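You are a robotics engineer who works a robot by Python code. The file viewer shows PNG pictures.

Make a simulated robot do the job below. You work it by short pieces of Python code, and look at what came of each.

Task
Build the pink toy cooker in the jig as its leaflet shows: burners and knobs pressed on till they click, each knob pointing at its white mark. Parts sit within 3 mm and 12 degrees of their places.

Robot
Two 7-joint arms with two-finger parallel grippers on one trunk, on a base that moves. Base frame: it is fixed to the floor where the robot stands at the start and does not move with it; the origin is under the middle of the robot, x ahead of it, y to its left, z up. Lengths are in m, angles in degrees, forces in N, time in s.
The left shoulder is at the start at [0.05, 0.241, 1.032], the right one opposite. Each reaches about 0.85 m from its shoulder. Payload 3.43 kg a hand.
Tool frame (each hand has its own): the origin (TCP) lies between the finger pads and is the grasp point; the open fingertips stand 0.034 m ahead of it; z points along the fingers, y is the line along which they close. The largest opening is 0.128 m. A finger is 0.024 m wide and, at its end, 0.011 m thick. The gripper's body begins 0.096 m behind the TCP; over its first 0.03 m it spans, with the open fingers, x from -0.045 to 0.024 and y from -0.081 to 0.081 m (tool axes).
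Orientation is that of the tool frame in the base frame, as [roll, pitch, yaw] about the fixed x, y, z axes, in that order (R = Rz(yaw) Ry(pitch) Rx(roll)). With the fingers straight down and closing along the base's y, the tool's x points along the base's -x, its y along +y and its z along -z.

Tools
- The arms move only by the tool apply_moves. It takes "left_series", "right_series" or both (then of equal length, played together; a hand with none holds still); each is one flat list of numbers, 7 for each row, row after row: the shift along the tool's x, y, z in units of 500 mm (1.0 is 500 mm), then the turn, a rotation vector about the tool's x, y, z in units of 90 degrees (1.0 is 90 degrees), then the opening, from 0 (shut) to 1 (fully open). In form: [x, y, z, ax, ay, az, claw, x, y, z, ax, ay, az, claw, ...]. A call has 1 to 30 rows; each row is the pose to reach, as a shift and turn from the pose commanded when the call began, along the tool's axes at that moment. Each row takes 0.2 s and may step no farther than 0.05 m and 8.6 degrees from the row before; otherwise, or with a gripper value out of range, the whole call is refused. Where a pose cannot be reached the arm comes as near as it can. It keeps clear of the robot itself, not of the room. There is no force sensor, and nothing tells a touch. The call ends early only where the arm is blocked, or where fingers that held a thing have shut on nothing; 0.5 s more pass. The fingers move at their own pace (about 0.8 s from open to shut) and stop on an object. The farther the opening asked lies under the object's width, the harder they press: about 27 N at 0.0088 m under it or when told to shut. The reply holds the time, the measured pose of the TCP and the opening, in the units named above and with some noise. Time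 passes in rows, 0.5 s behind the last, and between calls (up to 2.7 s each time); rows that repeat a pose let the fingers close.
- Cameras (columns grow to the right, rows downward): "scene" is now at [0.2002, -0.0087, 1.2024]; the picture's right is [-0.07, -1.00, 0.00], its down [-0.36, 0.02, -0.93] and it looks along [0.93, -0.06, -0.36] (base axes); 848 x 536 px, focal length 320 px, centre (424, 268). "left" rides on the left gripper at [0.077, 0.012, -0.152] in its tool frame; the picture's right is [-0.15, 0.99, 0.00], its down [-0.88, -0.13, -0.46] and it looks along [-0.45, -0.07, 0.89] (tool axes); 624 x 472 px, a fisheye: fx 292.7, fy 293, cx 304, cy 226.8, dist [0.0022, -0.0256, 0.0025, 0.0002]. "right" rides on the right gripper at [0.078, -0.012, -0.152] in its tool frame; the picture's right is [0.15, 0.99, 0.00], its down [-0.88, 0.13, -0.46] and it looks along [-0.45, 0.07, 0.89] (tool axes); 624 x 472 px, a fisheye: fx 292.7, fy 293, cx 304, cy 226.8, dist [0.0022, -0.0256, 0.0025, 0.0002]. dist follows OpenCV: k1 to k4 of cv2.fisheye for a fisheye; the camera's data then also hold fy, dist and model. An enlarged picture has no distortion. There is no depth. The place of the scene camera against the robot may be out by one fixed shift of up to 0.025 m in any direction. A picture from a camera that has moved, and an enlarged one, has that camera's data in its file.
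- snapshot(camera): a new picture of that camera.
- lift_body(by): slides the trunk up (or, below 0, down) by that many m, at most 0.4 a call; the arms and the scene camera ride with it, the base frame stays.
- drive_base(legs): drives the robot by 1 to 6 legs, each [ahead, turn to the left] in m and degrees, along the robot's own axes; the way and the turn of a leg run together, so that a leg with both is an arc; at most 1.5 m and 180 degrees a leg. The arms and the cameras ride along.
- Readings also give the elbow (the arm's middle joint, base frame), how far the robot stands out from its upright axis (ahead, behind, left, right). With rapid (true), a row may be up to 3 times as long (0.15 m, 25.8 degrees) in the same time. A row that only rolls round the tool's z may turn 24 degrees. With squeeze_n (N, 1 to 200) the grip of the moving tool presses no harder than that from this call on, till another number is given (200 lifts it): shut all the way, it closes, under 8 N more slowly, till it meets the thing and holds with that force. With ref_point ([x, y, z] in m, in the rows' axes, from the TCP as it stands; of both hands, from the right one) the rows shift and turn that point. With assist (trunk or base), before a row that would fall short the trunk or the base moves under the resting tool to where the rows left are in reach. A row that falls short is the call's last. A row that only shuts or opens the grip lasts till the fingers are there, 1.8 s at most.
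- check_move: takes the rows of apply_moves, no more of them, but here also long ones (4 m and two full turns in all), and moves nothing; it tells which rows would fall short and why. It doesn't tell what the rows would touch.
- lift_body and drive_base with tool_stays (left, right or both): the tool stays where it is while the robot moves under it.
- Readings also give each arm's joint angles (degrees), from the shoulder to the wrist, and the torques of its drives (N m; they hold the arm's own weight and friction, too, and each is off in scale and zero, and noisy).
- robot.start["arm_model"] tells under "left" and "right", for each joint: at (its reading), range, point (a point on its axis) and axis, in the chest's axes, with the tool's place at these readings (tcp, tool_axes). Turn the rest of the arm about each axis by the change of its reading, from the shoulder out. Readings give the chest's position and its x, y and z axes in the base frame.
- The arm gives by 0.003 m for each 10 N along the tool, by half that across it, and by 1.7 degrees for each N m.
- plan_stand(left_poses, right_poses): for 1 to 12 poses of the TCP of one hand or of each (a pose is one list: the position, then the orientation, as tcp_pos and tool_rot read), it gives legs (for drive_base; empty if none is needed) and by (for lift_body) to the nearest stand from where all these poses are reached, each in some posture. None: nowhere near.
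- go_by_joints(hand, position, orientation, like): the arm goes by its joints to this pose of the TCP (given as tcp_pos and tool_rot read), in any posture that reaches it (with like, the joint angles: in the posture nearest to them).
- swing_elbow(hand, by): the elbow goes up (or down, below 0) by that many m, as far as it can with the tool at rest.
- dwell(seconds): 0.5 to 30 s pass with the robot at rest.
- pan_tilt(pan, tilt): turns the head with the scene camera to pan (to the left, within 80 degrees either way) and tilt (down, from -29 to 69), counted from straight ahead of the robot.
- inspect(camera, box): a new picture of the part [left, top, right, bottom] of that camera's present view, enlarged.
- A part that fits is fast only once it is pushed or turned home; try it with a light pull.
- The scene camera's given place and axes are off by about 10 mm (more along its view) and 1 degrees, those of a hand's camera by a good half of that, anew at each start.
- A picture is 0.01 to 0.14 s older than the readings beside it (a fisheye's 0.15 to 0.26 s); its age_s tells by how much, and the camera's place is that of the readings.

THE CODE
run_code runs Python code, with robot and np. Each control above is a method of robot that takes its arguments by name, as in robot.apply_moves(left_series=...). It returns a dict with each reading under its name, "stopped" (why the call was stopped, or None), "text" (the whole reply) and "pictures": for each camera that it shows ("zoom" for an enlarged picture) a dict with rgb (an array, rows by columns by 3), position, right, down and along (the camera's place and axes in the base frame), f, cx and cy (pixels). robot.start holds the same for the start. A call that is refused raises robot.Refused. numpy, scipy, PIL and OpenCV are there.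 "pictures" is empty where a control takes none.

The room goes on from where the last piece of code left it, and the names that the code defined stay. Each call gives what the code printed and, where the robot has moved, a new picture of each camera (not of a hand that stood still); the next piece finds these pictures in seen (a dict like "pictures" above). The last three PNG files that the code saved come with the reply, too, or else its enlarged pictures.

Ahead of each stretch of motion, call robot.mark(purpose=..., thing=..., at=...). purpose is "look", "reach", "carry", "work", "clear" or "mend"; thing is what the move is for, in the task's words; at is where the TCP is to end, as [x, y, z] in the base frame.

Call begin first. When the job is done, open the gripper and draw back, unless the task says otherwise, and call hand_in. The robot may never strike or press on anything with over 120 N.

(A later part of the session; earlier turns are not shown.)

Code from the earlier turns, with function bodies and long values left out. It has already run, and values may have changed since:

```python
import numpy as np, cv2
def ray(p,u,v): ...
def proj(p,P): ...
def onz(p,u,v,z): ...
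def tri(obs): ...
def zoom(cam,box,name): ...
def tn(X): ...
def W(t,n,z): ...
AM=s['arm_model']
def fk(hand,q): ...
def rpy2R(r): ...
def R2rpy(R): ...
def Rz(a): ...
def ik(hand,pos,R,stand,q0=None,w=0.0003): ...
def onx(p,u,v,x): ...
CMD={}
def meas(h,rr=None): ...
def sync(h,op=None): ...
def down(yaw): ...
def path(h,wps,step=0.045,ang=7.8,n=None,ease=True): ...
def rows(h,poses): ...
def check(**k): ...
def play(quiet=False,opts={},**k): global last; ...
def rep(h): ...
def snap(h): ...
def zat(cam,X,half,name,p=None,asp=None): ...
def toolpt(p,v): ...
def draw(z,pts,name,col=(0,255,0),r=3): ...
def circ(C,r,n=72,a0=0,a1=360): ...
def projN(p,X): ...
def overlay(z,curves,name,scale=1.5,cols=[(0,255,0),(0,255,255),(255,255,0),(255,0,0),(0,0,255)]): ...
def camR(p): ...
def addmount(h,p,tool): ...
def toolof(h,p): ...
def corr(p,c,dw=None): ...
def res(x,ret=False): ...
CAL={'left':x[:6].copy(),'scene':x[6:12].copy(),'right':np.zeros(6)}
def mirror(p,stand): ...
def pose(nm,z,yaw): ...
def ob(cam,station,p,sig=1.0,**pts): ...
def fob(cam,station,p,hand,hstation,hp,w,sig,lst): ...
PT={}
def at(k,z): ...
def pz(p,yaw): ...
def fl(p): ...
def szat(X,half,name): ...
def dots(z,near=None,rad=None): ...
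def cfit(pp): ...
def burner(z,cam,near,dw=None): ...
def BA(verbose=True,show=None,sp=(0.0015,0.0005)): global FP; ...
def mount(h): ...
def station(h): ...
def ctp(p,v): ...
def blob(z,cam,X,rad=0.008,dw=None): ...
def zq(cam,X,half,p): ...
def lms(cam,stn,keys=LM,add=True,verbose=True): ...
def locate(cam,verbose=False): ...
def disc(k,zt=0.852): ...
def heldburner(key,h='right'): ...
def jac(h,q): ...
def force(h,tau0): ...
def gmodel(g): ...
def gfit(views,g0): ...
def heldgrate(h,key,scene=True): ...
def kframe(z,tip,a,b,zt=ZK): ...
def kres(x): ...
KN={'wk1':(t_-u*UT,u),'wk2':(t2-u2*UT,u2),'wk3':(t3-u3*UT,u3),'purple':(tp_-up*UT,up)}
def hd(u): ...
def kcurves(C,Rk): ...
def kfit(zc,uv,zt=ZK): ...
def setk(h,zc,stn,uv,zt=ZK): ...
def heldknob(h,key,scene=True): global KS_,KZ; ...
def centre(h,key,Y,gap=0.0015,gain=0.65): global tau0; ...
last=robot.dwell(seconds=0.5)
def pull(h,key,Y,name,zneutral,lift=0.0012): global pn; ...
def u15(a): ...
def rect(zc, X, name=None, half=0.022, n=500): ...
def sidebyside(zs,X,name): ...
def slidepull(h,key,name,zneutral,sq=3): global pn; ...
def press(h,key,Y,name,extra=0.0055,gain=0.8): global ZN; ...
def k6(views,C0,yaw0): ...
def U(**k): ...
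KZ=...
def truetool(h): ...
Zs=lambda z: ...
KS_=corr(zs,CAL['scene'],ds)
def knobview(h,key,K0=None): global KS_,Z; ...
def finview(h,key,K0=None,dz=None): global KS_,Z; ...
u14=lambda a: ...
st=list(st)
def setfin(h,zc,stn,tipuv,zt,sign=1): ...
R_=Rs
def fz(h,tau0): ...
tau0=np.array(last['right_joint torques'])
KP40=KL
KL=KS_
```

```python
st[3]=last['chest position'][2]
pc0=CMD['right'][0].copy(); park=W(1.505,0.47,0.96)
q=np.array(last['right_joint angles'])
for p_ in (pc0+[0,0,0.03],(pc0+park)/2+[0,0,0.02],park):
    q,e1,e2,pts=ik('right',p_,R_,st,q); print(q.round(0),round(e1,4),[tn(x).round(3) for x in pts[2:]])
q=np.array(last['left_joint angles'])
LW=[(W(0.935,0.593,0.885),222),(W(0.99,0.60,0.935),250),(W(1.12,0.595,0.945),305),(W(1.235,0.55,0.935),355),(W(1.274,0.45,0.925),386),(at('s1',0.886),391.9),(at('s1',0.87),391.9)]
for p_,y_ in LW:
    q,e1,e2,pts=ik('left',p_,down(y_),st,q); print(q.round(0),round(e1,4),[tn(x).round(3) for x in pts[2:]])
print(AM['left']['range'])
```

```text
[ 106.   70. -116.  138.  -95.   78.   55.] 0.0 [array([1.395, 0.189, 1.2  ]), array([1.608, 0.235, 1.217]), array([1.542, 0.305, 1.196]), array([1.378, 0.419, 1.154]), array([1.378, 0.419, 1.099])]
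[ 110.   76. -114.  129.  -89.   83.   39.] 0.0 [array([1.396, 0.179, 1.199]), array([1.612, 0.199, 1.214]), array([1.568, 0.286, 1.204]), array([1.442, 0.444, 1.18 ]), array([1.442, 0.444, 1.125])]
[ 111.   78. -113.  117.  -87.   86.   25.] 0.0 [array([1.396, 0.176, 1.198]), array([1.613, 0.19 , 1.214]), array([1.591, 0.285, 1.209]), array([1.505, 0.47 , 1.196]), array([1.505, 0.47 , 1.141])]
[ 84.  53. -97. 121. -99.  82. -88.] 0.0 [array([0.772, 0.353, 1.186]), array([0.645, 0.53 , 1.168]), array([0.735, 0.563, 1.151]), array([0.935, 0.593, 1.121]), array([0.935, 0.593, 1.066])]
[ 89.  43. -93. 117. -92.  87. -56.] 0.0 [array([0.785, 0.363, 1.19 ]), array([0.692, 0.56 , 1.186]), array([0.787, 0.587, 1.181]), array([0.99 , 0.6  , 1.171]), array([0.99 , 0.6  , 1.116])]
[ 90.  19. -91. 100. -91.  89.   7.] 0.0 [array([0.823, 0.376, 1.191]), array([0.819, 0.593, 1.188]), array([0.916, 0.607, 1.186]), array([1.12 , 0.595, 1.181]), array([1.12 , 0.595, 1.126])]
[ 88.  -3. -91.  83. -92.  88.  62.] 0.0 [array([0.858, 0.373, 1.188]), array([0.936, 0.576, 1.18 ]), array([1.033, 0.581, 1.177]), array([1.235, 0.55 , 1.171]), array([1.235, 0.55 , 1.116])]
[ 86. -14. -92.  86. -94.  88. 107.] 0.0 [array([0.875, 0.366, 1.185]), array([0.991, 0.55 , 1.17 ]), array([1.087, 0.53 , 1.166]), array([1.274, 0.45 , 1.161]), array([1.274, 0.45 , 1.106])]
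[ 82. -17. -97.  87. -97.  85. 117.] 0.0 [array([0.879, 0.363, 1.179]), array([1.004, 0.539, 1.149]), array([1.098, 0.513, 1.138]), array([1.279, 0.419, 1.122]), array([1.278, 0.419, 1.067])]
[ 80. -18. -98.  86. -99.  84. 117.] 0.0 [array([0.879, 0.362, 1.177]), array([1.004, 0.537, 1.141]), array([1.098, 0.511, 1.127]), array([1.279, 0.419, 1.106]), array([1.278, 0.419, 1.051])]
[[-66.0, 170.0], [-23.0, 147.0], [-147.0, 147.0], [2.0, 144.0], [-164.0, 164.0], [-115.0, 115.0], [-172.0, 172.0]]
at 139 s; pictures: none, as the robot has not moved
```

```python
park=W(1.495,0.465,0.965)
robot.mark(purpose="clear",thing="purple knob",at=fl(park))
play(right=[(pc0,R_,0.022)],opts=dict(squeeze_n=200)); assert last['right_gripper_width']>0.015
pl=path('right',[(pc0+W(0.003,0.001,0.027),R_,0.03),(W(1.44,0.44,0.952),R_,0.05),(park,R_,0.06)],step=0.04)
c_=check(right=pl); print(c_); assert 'every row' in c_
play(right=pl)
ds=locate('scene')
z=corr(szat(at('s3',0.846)-W(0.025,0,0),70,'z3.png'),CAL['scene'],ds); overlay(z,sum([kcurves(at(k,0.8545),Rz(31.9))+[circ(PT['s1'],0.0033,16)] for k in ('s2','s3','s4')],[]),'z3.png',1.6)
L5=station('left'); L5z=corr(zat('left',ctp(L5,[0,0,0.026]),45,'z1.png',corr(L5,CAL['left'])),CAL['left']); overlay(L5z,kcurves(KN['wk1'][0],Rz(217.4)),'z1.png',1.5); rep('left')
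```

```text
right t=139.6 tn [1.3777 0.4184 0.8892] rot [180.0, 0.0, 32.0] err mm [-0.7 -0.6  1. ] w 0.0223 q [101.8, 68.6, -119.2, 137.0, -100.6, 74.6, 56.5] elb [1.609 0.246 1.212] chest [0.7121, -0.8033, 1.1913]
every row is in reach
right t=141.3 tn [1.4963 0.4611 0.9661] rot [179.9, 0.2, 32.1] err mm [ 1.3 -3.9  1.1] w 0.0603 q [114.1, 78.4, -114.4, 118.9, -86.2, 87.3, 26.8] elb [1.613 0.189 1.214] chest [0.712, -0.8033, 1.1912]
  locate scene ['mc1', 'cLf', 'cLb', 'cRf', 'cRb'] [ 0.2  0.4 -0.   0.2 -0.  -0.4] [0.4 0.1 0.3 0.2 0.3]
  cam-tool [0.9293 0.5908 0.837 ] err [ 0.8 -0.  -0.5] [-179.85    0.03 -142.45]
left t=141.3 tn [0.9291 0.5906 0.8373] rot [-179.9, 0.0, -142.6] err mm [ 0.6 -0.2 -0.2] w 0.0215 q [79.1, 53.1, -100.7, 118.7, -105.4, 76.2, -94.0] elb [0.645 0.523 1.148] chest [0.712, -0.8033, 1.1912]
at 141 s; pictures: scene, right, z3.png, z1.png
```

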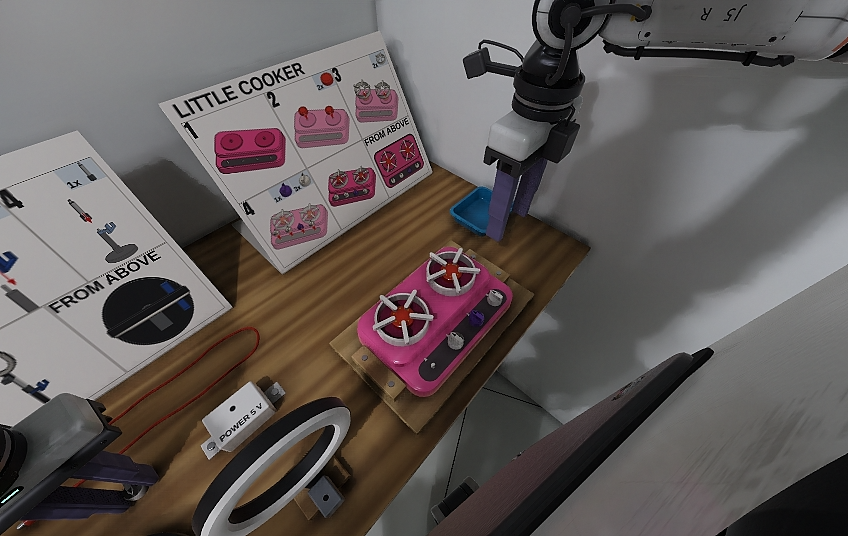

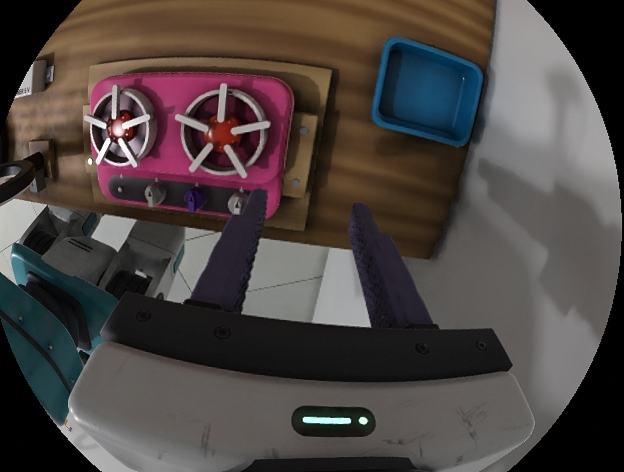

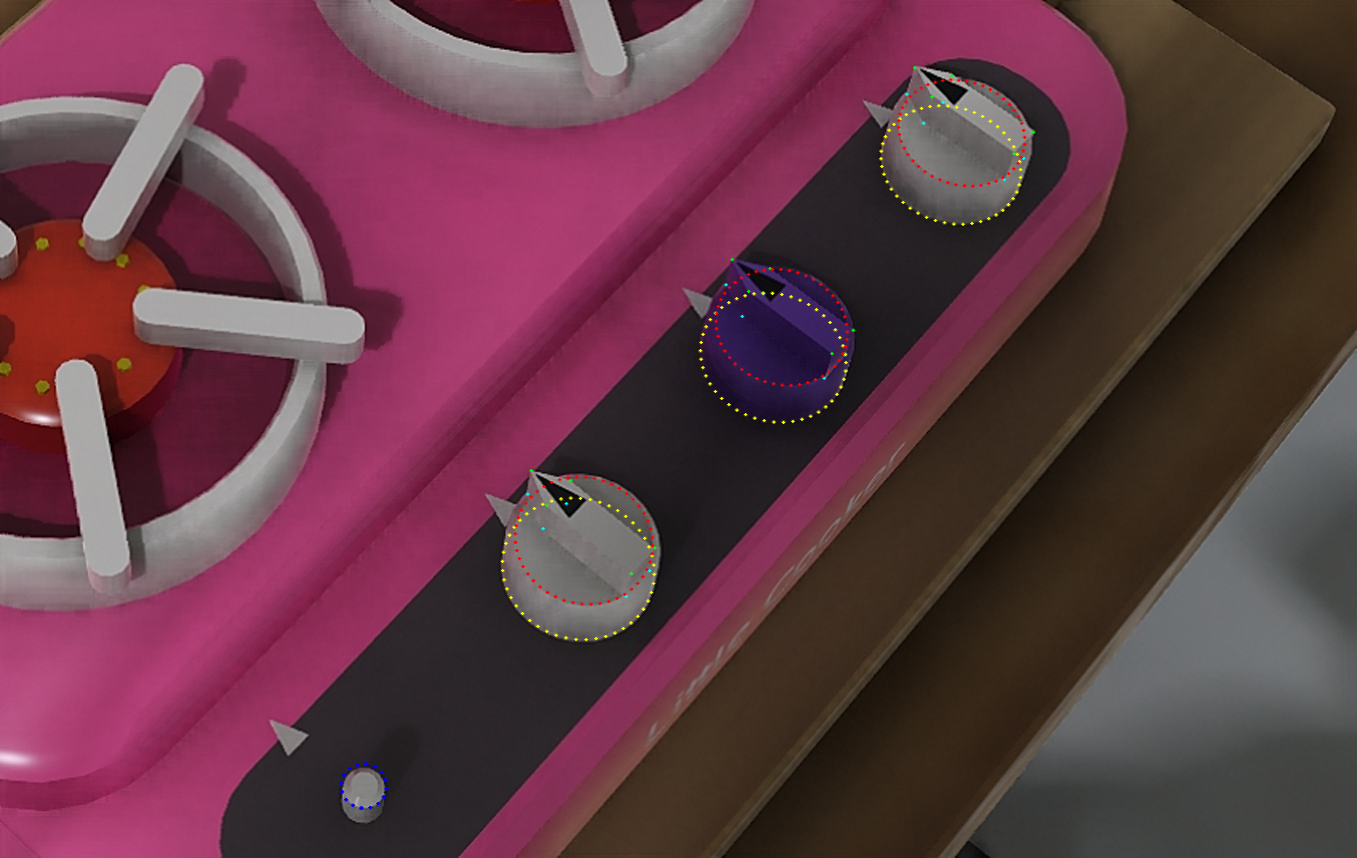

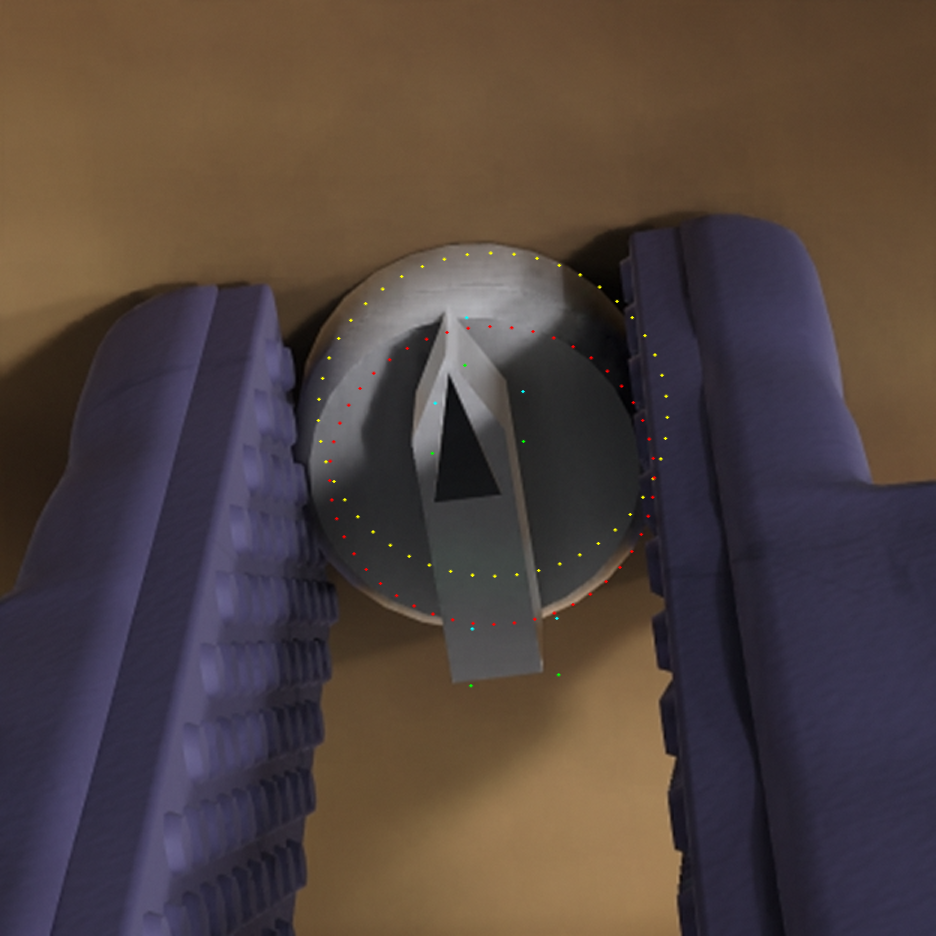

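```python
uvs=[u15(a) for a in [(448,359),(453,682),(542,671)]]
kin,dy=setk('left',L5z,L5,uvs,zt=0.818)
dy=(dy+180)%360-180
yL=391.9+dy; Rs=down(yL); hv=at('s1',0.8865)-Rs@np.array([kin[0],kin[1],0]); pL=CMD['left'][0].copy()
robot.mark(purpose="carry",thing="white knob, to the first shaft",at=fl(hv-[0,0,0.012]))
pl=path('left',[(pL+W(0.004,0.001,0.045),down(223)),(W(0.975,0.597,0.93),down(245)),(W(1.115,0.59,0.945),down(303)),(W(1.228,0.535,0.938),down(355)),(W(1.272,0.445,0.926),down(385)),(hv+W(-0.001,0.002,0.017),down(yL-1)),(hv+[0,0,0.0015],Rs)],step=0.04)+[(hv,Rs,0.014)]
print(len(pl),[tn(p_[0]).round(3) for p_ in pl]); c_=check(left=pl+[(hv-[0,0,0.018],Rs,0.014)]); print(c_); assert 'every row' in c_
play(left=pl); tau0=np.array(last['left_joint torques'])
Y=heldknob('left','s1')
```

```text
knob [0.9295 0.5912 0.818 ] heading 217.1 len 0.0216
  in tool [-0.0004 -0.0002  0.019 ] 0.4103275717878887
25 [array([0.93 , 0.591, 0.864]), array([0.936, 0.593, 0.894]), array([0.951, 0.595, 0.915]), array([0.969, 0.597, 0.928]), array([0.986, 0.598, 0.933]), array([1.004, 0.599, 0.936]), array([1.024, 0.6  , 0.939]), array([1.043, 0.6  , 0.941]), array([1.063, 0.6  , 0.943]), array([1.083, 0.598, 0.944]), array([1.102, 0.594, 0.945]), array([1.119, 0.589, 0.945]), array([1.135, 0.582, 0.945]), array([1.152, 0.575, 0.944]), array([1.169, 0.567, 0.943]), array([1.186, 0.559, 0.942]), array([1.203, 0.55 , 0.94 ]), array([1.22 , 0.54 , 0.939]), array([1.237, 0.527, 0.937]), array([1.25 , 0.506, 0.935]), array([1.26 , 0.48 , 0.933]), array([1.269, 0.453, 0.928]), array([1.277, 0.423, 0.907]), array([1.279, 0.42 , 0.888]), array([1.279, 0.42 , 0.886])]
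every row is in reach
left t=146.6 tn [1.2785 0.4207 0.8868] rot [-179.9, -0.1, 32.0] err mm [-0.1  0.9  0.3] w 0.0215 q [82.8, -17.3, -96.5, 86.4, -96.7, 85.4, 116.8] elb [1.004 0.539 1.15 ] chest [0.7123, -0.8029, 1.1877]
  cam-tool [1.2795 0.4222 0.8859] err [ 0.9  2.5 -0.6] [-179.92   -0.19   32.11]
  locate left ['mc3', 'mc4', 'cLf', 'cLb', 'cRf'] [ 4.4  1.6 -1.4 -1.1 -0.1 -0.4] [0.9 0.5 0.9 1.3 1.4]
knob top [1.278  0.4211 0.8664] bottom off seat mm [-0.56  1.77 11.94] rpy [ 0.2  -0.27 31.62]
  locate scene ['cLb', 'cRf'] [ 0.2  0.2  0.2  0.1 -0.1 -0.3] [0.1 0.1]
at 147 s; pictures: scene, left, z1.png, z3.png
```

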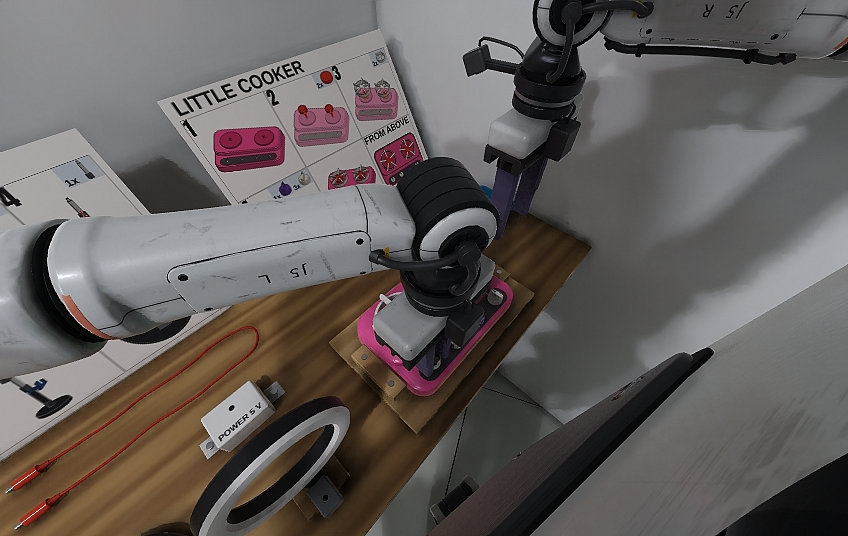

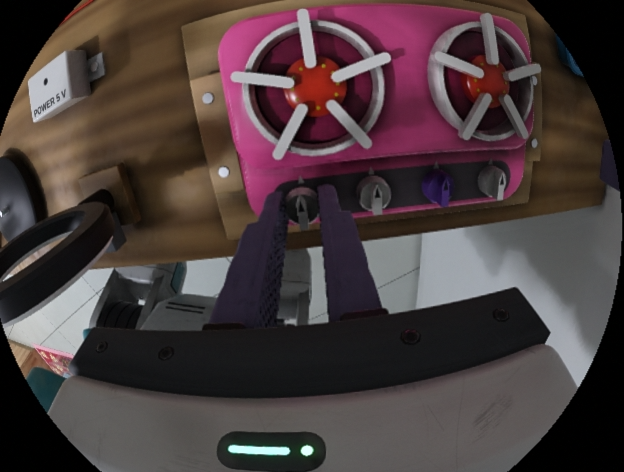

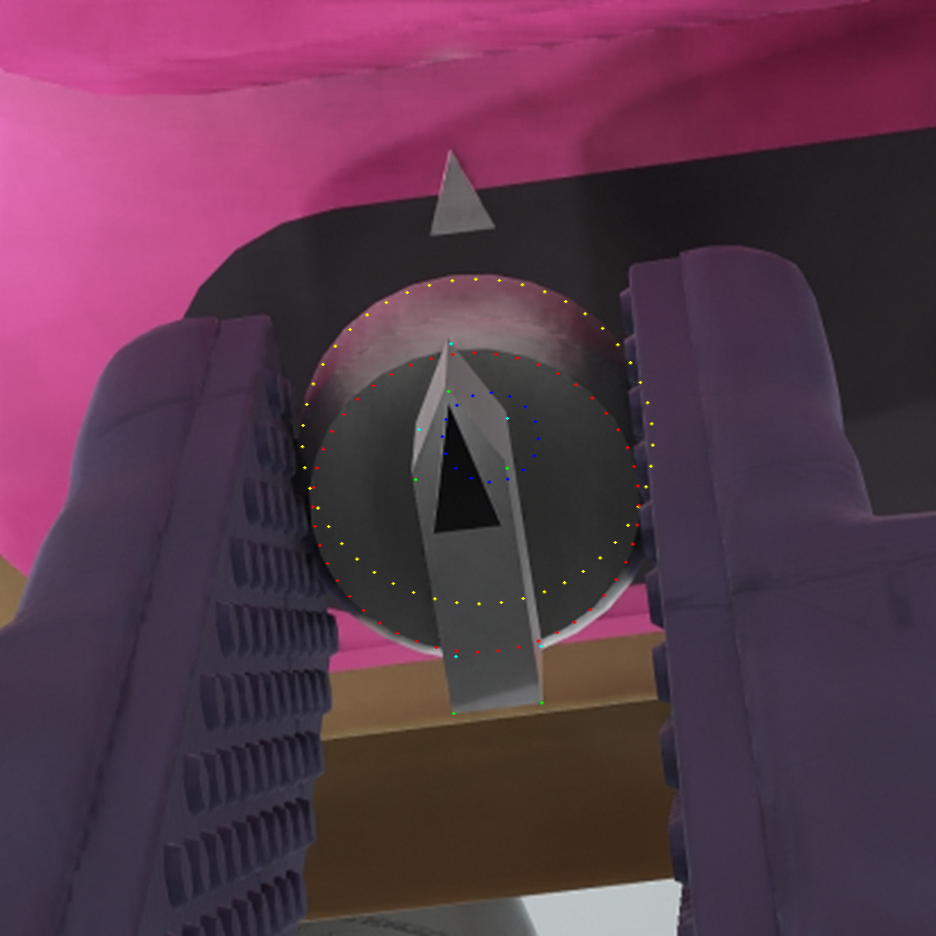

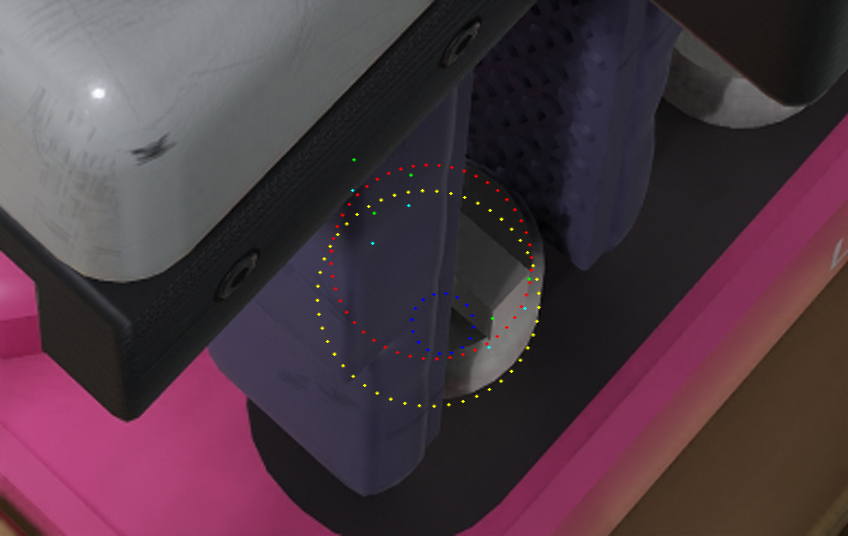

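```python
p0=CMD['left'][0]+W(0.0001,-0.0013,0); R_=Rs
play(left=[(Zs(z),R_,0.014) for z in (0.8842,0.8832,0.883)]); force('left',tau0); tau0=np.array(last['left_joint torques'])
Y=heldknob('left','s1')
```

```text
left t=147.4 tn [1.2772 0.4183 0.8828] rot [179.9, -0.1, 32.5] err mm [-1.6 -0.1 -0.2] w 0.0215 q [82.4, -17.5, -97.0, 86.4, -97.0, 85.0, 117.6] elb [1.007 0.535 1.15 ] chest [0.7123, -0.8029, 1.1877]
  dtau [ 0.09 -0.26  0.07 -0.25  0.01  0.06 -0.09] force by hand (t,n,z) [-0.1  0.2  0.3]
  cam-tool [1.2796 0.4209 0.8812] err [ 0.9  2.4 -1.8] [179.99  -0.25  32.58]
  locate left ['mc3', 'mc4', 'cLf', 'cLb', 'cRf'] [ 3.2  0.9 -2.6 -0.  -0.7 -1.5] [1.2 0.5 0.8 1.1 1.9]
knob top [1.2793 0.4204 0.8606] bottom off seat mm [0.85 1.09 6.13] rpy [ 0.03 -0.34 32.02]
  locate scene ['cLb', 'cRf'] [ 0.2  0.2  0.1  0.1 -0.1 -0.3] [0.1 0.1]
at 147 s; pictures: scene, left, z1.png, z3.png
```

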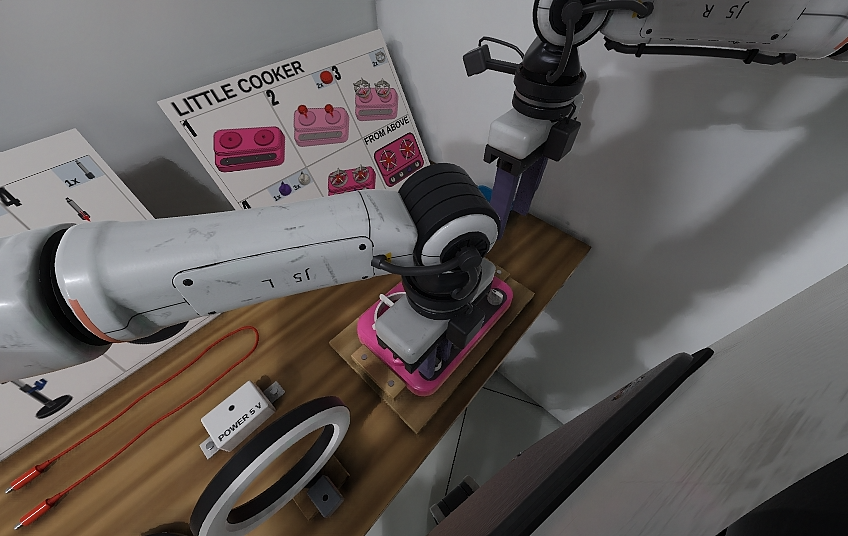

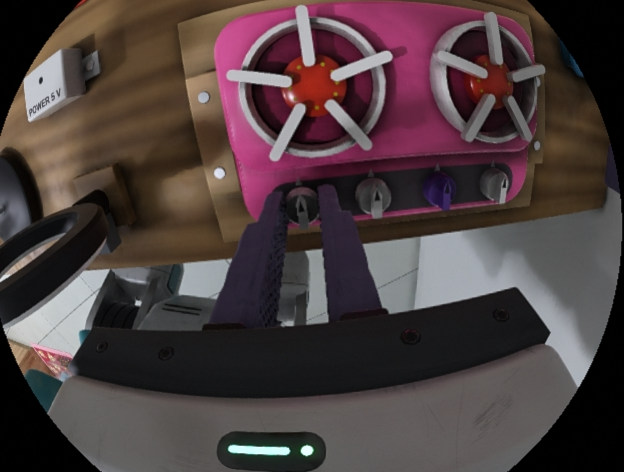

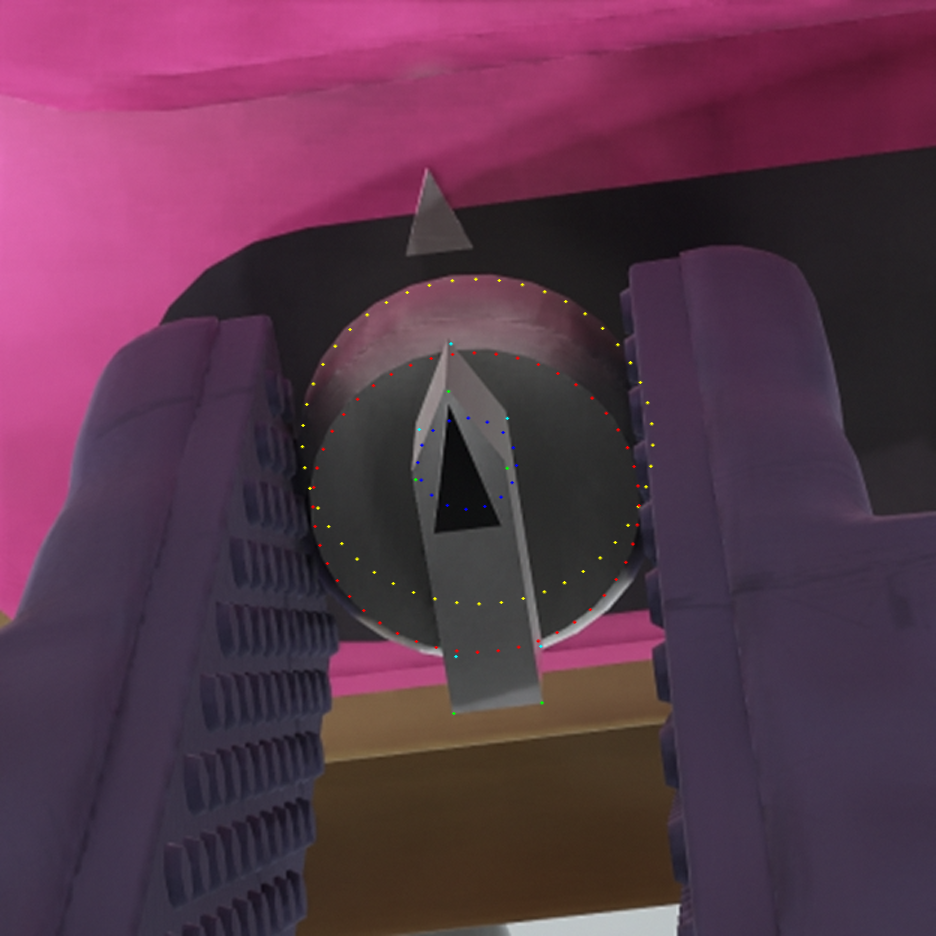

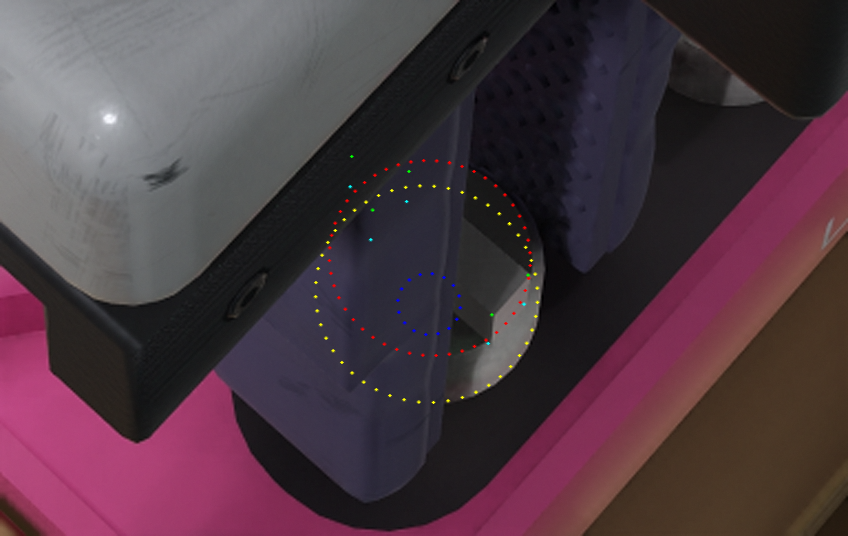

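```python
p0=p0+W(-0.0007,-0.0006,0)
robot.mark(purpose="work",thing="white knob, pressed on the first shaft",at=fl(Zs(0.875)))
play(left=[(Zs(z),R_,0.014) for z in (0.8832,0.8828,0.8812,0.8805)],opts=dict(squeeze_n=15)); force('left',tau0)
Y=heldknob('left','s1')
```

```text
left t=148.4 tn [1.2786 0.4191 0.8808] rot [179.9, -0.1, 32.5] err mm [0.5 1.2 0.3] w 0.0216 q [82.3, -17.4, -97.2, 86.7, -97.2, 84.9, 117.8] elb [1.002 0.535 1.145] chest [0.7123, -0.8029, 1.1877]
  dtau [-0.44  0.28 -0.35  0.16 -0.05 -0.03  0.07] force by hand (t,n,z) [ 0.1 -0.  -1.3]
  cam-tool [1.2782 0.4208 0.8811] err [0.1 2.9 0.6] [-179.94   -0.25   32.61]
  locate left ['mc3', 'mc4', 'cLf', 'cLb', 'cRf'] [ 1.1  1.  -3.  -0.9 -1.2 -2.6] [0.7 0.7 0.8 1.  1.2]
knob top [1.2781 0.4191 0.8596] bottom off seat mm [-0.41 -0.24  5.08] rpy [-0.   -0.27 32.03]
  locate scene ['cLb', 'cRf'] [ 0.1  0.3  0.1  0.1 -0.1 -0.3] [0.1 0.1]
at 148 s; pictures: scene, z1.png, z3.png
```

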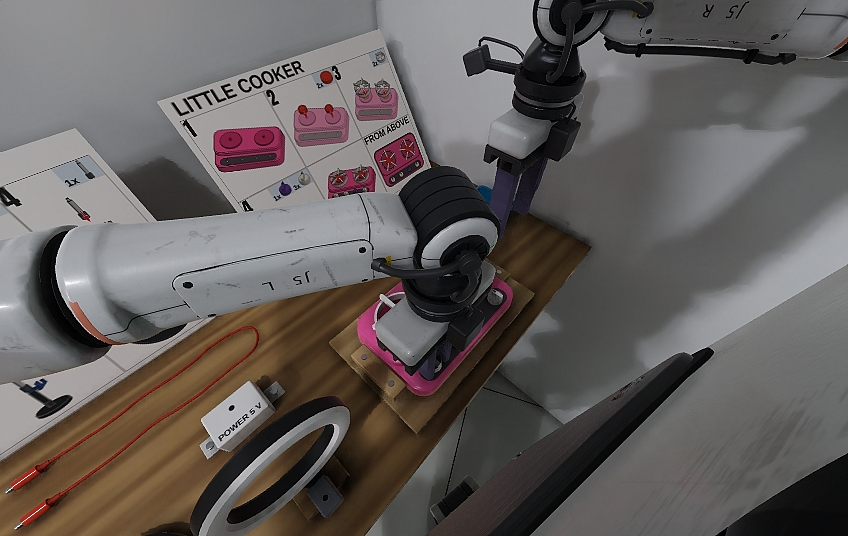

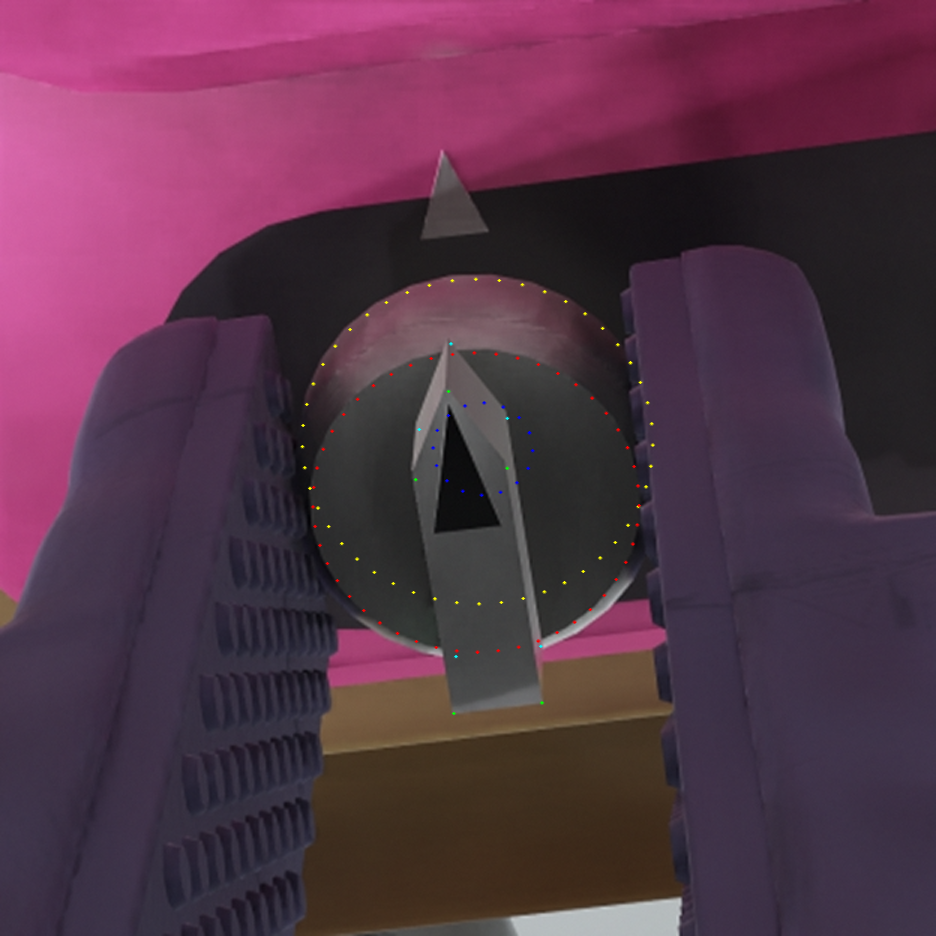

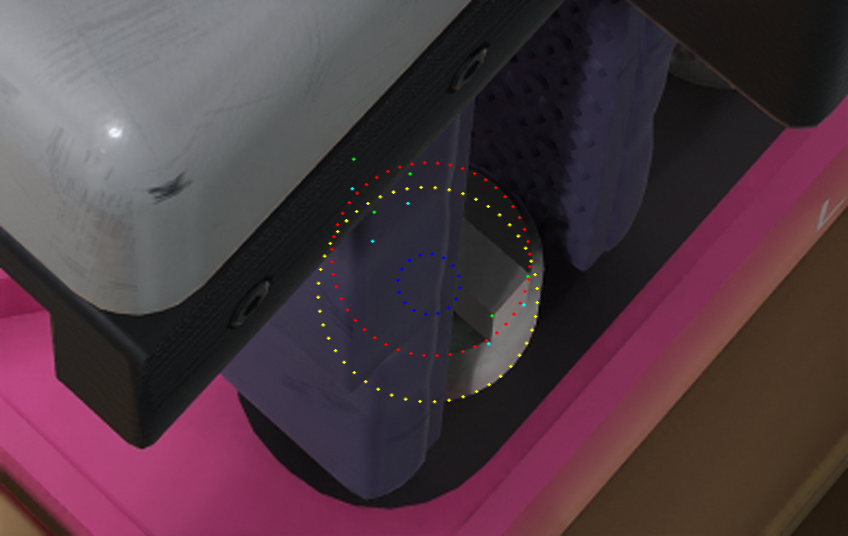

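```python
tau0=np.array(last['left_joint torques']); p0=p0+W(0.0001,0.0001,0)
play(left=[(Zs(z),R_,0.014) for z in (0.878,0.876,0.8743,0.8728,0.8715)]); force('left',tau0)
Y=heldknob('left','s1'); KL=KS_
overlay(KZ,kcurves(at('s1',0.8545),Rz(31.9)),'z1.png',1.5); overlay(KS_,kcurves(at('s1',0.8545),Rz(31.9)),'z3.png',1.4)
```

```text
left t=149.5 tn [1.279  0.4185 0.8752] rot [179.9, -0.1, 32.5] err mm [0.9 0.5 3.7] w 0.0216 q [81.8, -17.6, -97.8, 86.2, -97.6, 84.3, 117.5] elb [1.005 0.535 1.144] chest [0.7118, -0.8027, 1.1878]
  dtau [-1.69 -0.9  -2.52 -0.31  0.03 -0.35 -0.03] force by hand (t,n,z) [ 1.3 -0.8 -8.9]
  cam-tool [1.2775 0.42   0.8746] err [-0.6  2.   3.1] [-179.86   -0.17   32.43]
  locate left ['mc3', 'mc4', 'cLf', 'cLb', 'cRf'] [ 1.3  0.6 -1.  -0.  -1.6 -2.1] [0.9 0.3 0.6 0.7 1.5]
knob top [1.2783 0.4189 0.8535] bottom off seat mm [-0.18 -0.46 -0.99] rpy [ 0.08 -0.21 31.97]
  locate scene ['cLb', 'cRf'] [ 0.2  0.3  0.1  0.  -0.  -0.3] [0.1 0.1]
at 150 s; pictures: scene, left, z1.png, z3.png
```

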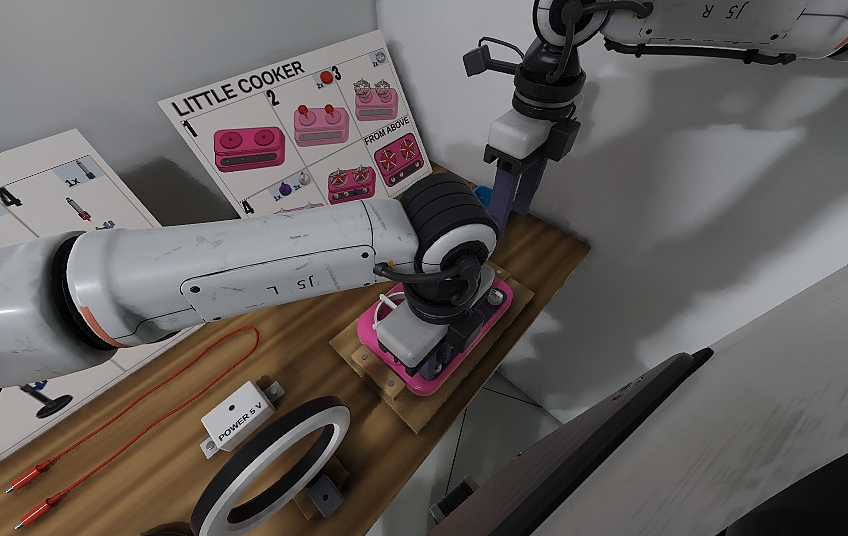

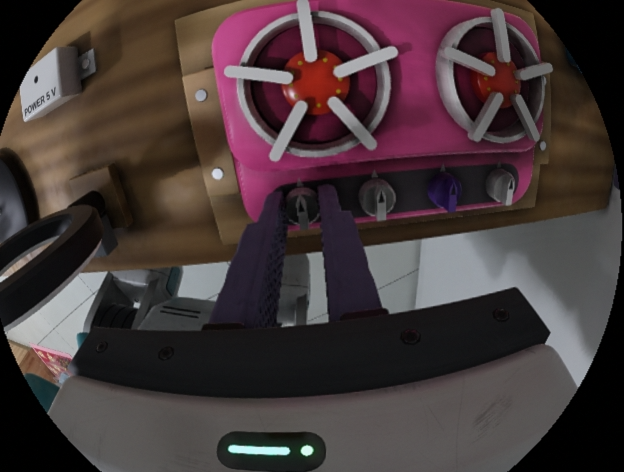

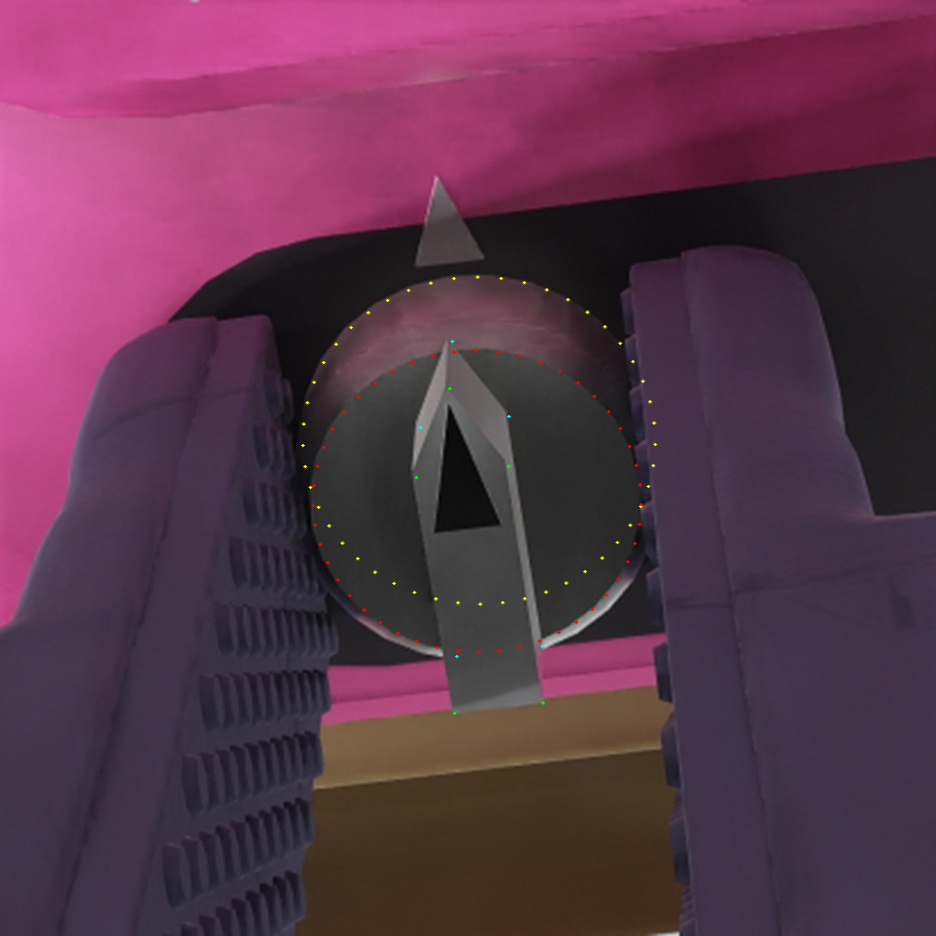

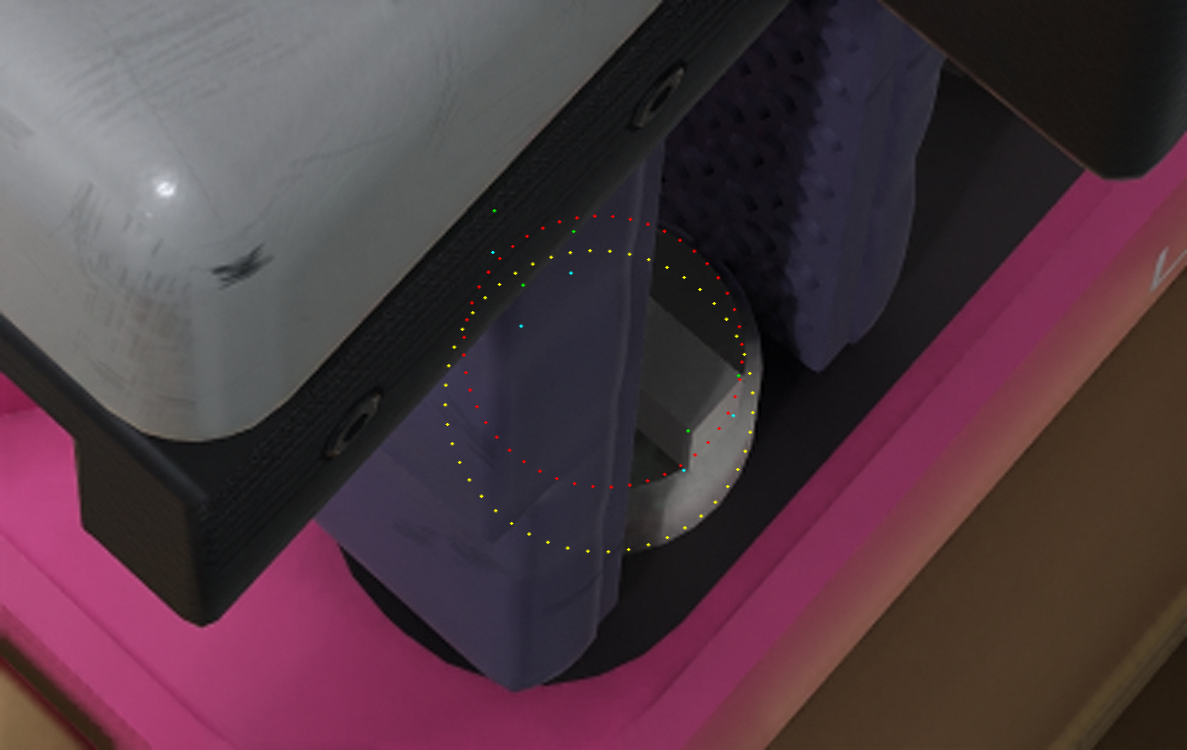

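```python
robot.mark(purpose="work",thing="first knob, light pull to test the click",at=fl(Zs(0.879)))
play(left=[(Zs(z),R_,0.014) for z in (0.8732,0.8738,0.874)],opts=dict(squeeze_n=1)); force('left',tau0)
play(left=[(Zs(z),R_,0.014) for z in (0.875,0.8763,0.8776,0.8788,0.879)]); force('left',tau0)
Y=heldknob('left','s1')
overlay(KZ,kcurves(at('s1',0.8545),Rz(31.9)),'z1.png',1.5); overlay(KS_,kcurves(at('s1',0.8545),Rz(31.9)),'z3.png',1.4); sidebyside([KL,KS_],at('s1',0.846),'z2.png')
```

```text
left t=150.4 tn [1.278  0.4178 0.8741] rot [179.9, -0.1, 32.5] err mm [-0.1 -0.2  0.1] w 0.0223 q [81.8, -17.5, -97.9, 86.3, -97.7, 84.3, 117.7] elb [1.006 0.534 1.14 ] chest [0.7122, -0.8029, 1.1876]
  dtau [-0.08 -0.51 -0.63  0.09  0.03 -0.04 -0.02] force by hand (t,n,z) [ 0.1 -0.3 -1.8]
left t=151.6 tn [1.2794 0.4177 0.8783] rot [-180.0, 0.0, 32.5] err mm [ 1.3 -0.2 -0.7] w 0.0224 q [82.0, -17.5, -97.5, 86.3, -97.3, 84.6, 117.5] elb [1.006 0.534 1.141] chest [0.7122, -0.8028, 1.1877]
  dtau [ 1.52 -1.19  1.41 -0.56 -0.15 -0.15 -0.08] force by hand (t,n,z) [1.1 0.5 4. ]
  cam-tool [1.2777 0.4198 0.8769] err [-0.5  1.9 -2.1] [-179.98   -0.13   32.56]
  locate left ['mc3', 'mc4', 'cLf', 'cLb', 'cRf'] [ 2.3  0.6 -3.4  0.1 -1.5 -2.4] [1.2 0.5 1.  1.2 1.8]
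knob top [1.2782 0.4189 0.8554] bottom off seat mm [-0.23 -0.37  0.95] rpy [ 0.01 -0.2  31.96]
  locate scene ['cLb', 'cRf'] [ 0.2  0.2  0.1  0.1 -0.  -0.3] [0.1 0.1]
at 152 s; pictures: scene, z1.png, z3.png, z2.png
```

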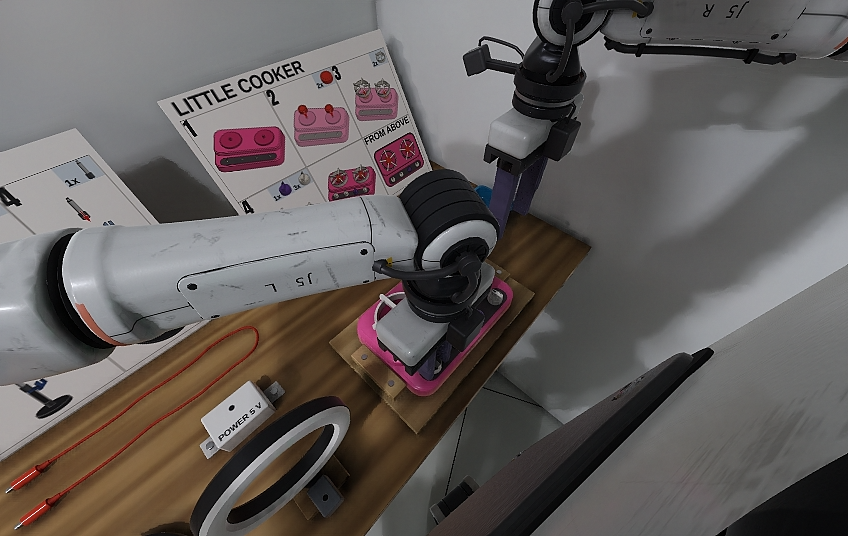

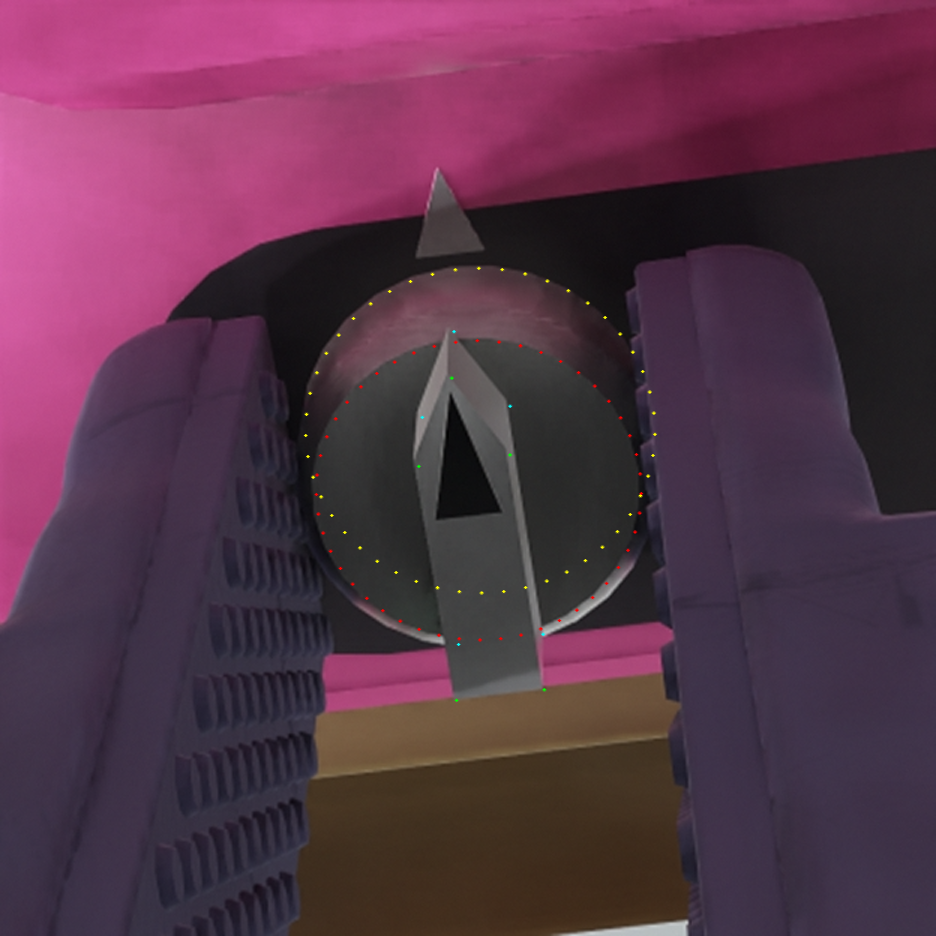

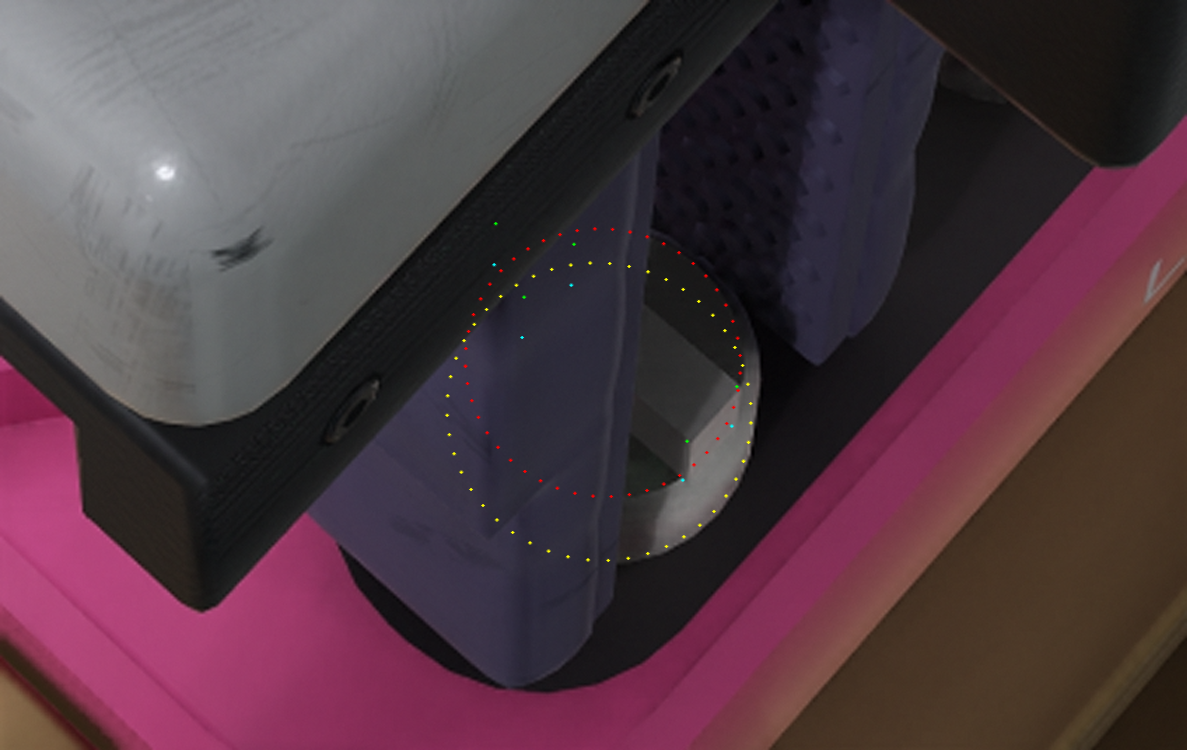

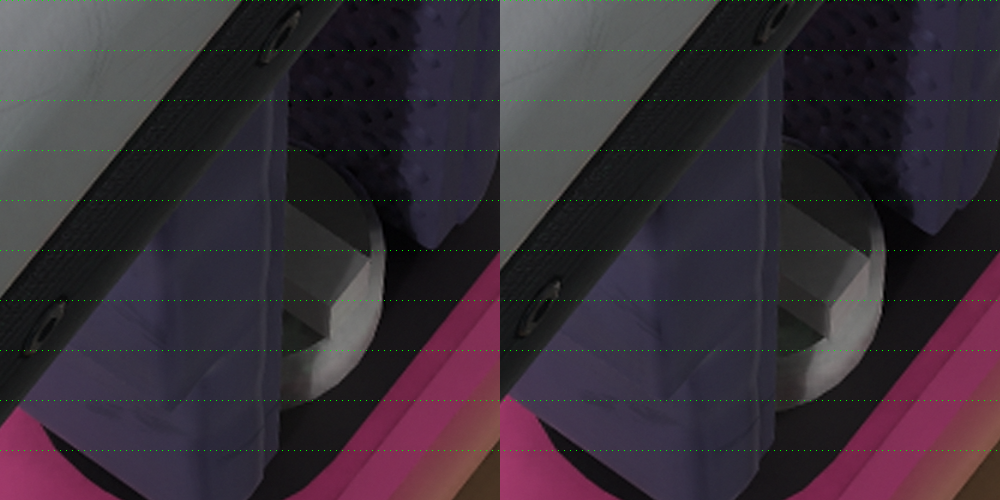

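```python
pc0=CMD['left'][0].copy(); parkL=W(1.17,0.575,0.99)
robot.mark(purpose="clear",thing="first knob",at=fl(parkL))
play(left=[(pc0,R_,0.033)]); assert last['left_gripper_width']>0.029
pl=path('left',[(pc0+W(-0.001,0.001,0.032),R_,0.034),(W(1.255,0.48,0.962),R_,0.05),(parkL,R_,0.06)],step=0.04)
print([tn(p_[0]).round(3) for p_ in pl]); c_=check(left=pl); print(c_); assert 'every row' in c_
play(left=pl)
ds=locate('scene')
z=corr(szat(at('s3',0.846)-W(0.025,0,0),80,'z3.png'),CAL['scene'],ds); overlay(z,sum([kcurves(at(k,0.8545),Rz(31.9))+[np.array([PT['mc1']])] for k in ('s1','s2','s3','s4')],[]),'z3.png',1.6); ZF=z
z=szat((at('pegL',0.86)+at('pegR',0.86))/2-W(0,0.02,0),130,'z2.png')
for k,zz_ in (('pegR',0.8621),('pegL',0.8631)):
    z=szat(at(k,0.86),40,'z1.png'); burner(z,'scene',at(k,zz_),ds)
```

```text
left t=152.3 tn [1.2793 0.4176 0.8793] rot [-180.0, -0.1, 32.5] err mm [ 1.1 -0.4  0.3] w 0.0333 q [82.2, -17.6, -97.4, 86.3, -97.2, 84.7, 117.5] elb [1.003 0.537 1.148] chest [0.7123, -0.8029, 1.1877]
[array([1.278, 0.418, 0.901]), array([1.274, 0.428, 0.929]), array([1.265, 0.459, 0.951]), array([1.251, 0.487, 0.965]), array([1.233, 0.512, 0.976]), array([1.211, 0.537, 0.984]), array([1.185, 0.562, 0.989]), array([1.17 , 0.575, 0.99 ])]
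every row is in reach
left t=154.4 tn [1.1693 0.5762 0.9892] rot [-179.9, 0.1, 32.4] err mm [-0.7  1.2 -0.8] w 0.0604 q [92.0, 9.4, -85.6, 93.0, -87.7, 94.6, 96.6] elb [0.868 0.587 1.201] chest [0.7123, -0.803, 1.1877]
  locate scene ['cRf', 'cRb'] [ 0.2  0.2 -0.  -0.   0.1 -0.2] [0.2 0.2]
scene burner 6 [1.411  0.4978 0.8621] r 0.01285 e 0.00001 phase 1.9
scene burner 6 [1.2965 0.4974 0.8631] r 0.01284 e 0.00003 phase 2.0
at 154 s; pictures: scene, left, z3.png, z2.png, z1.png
```

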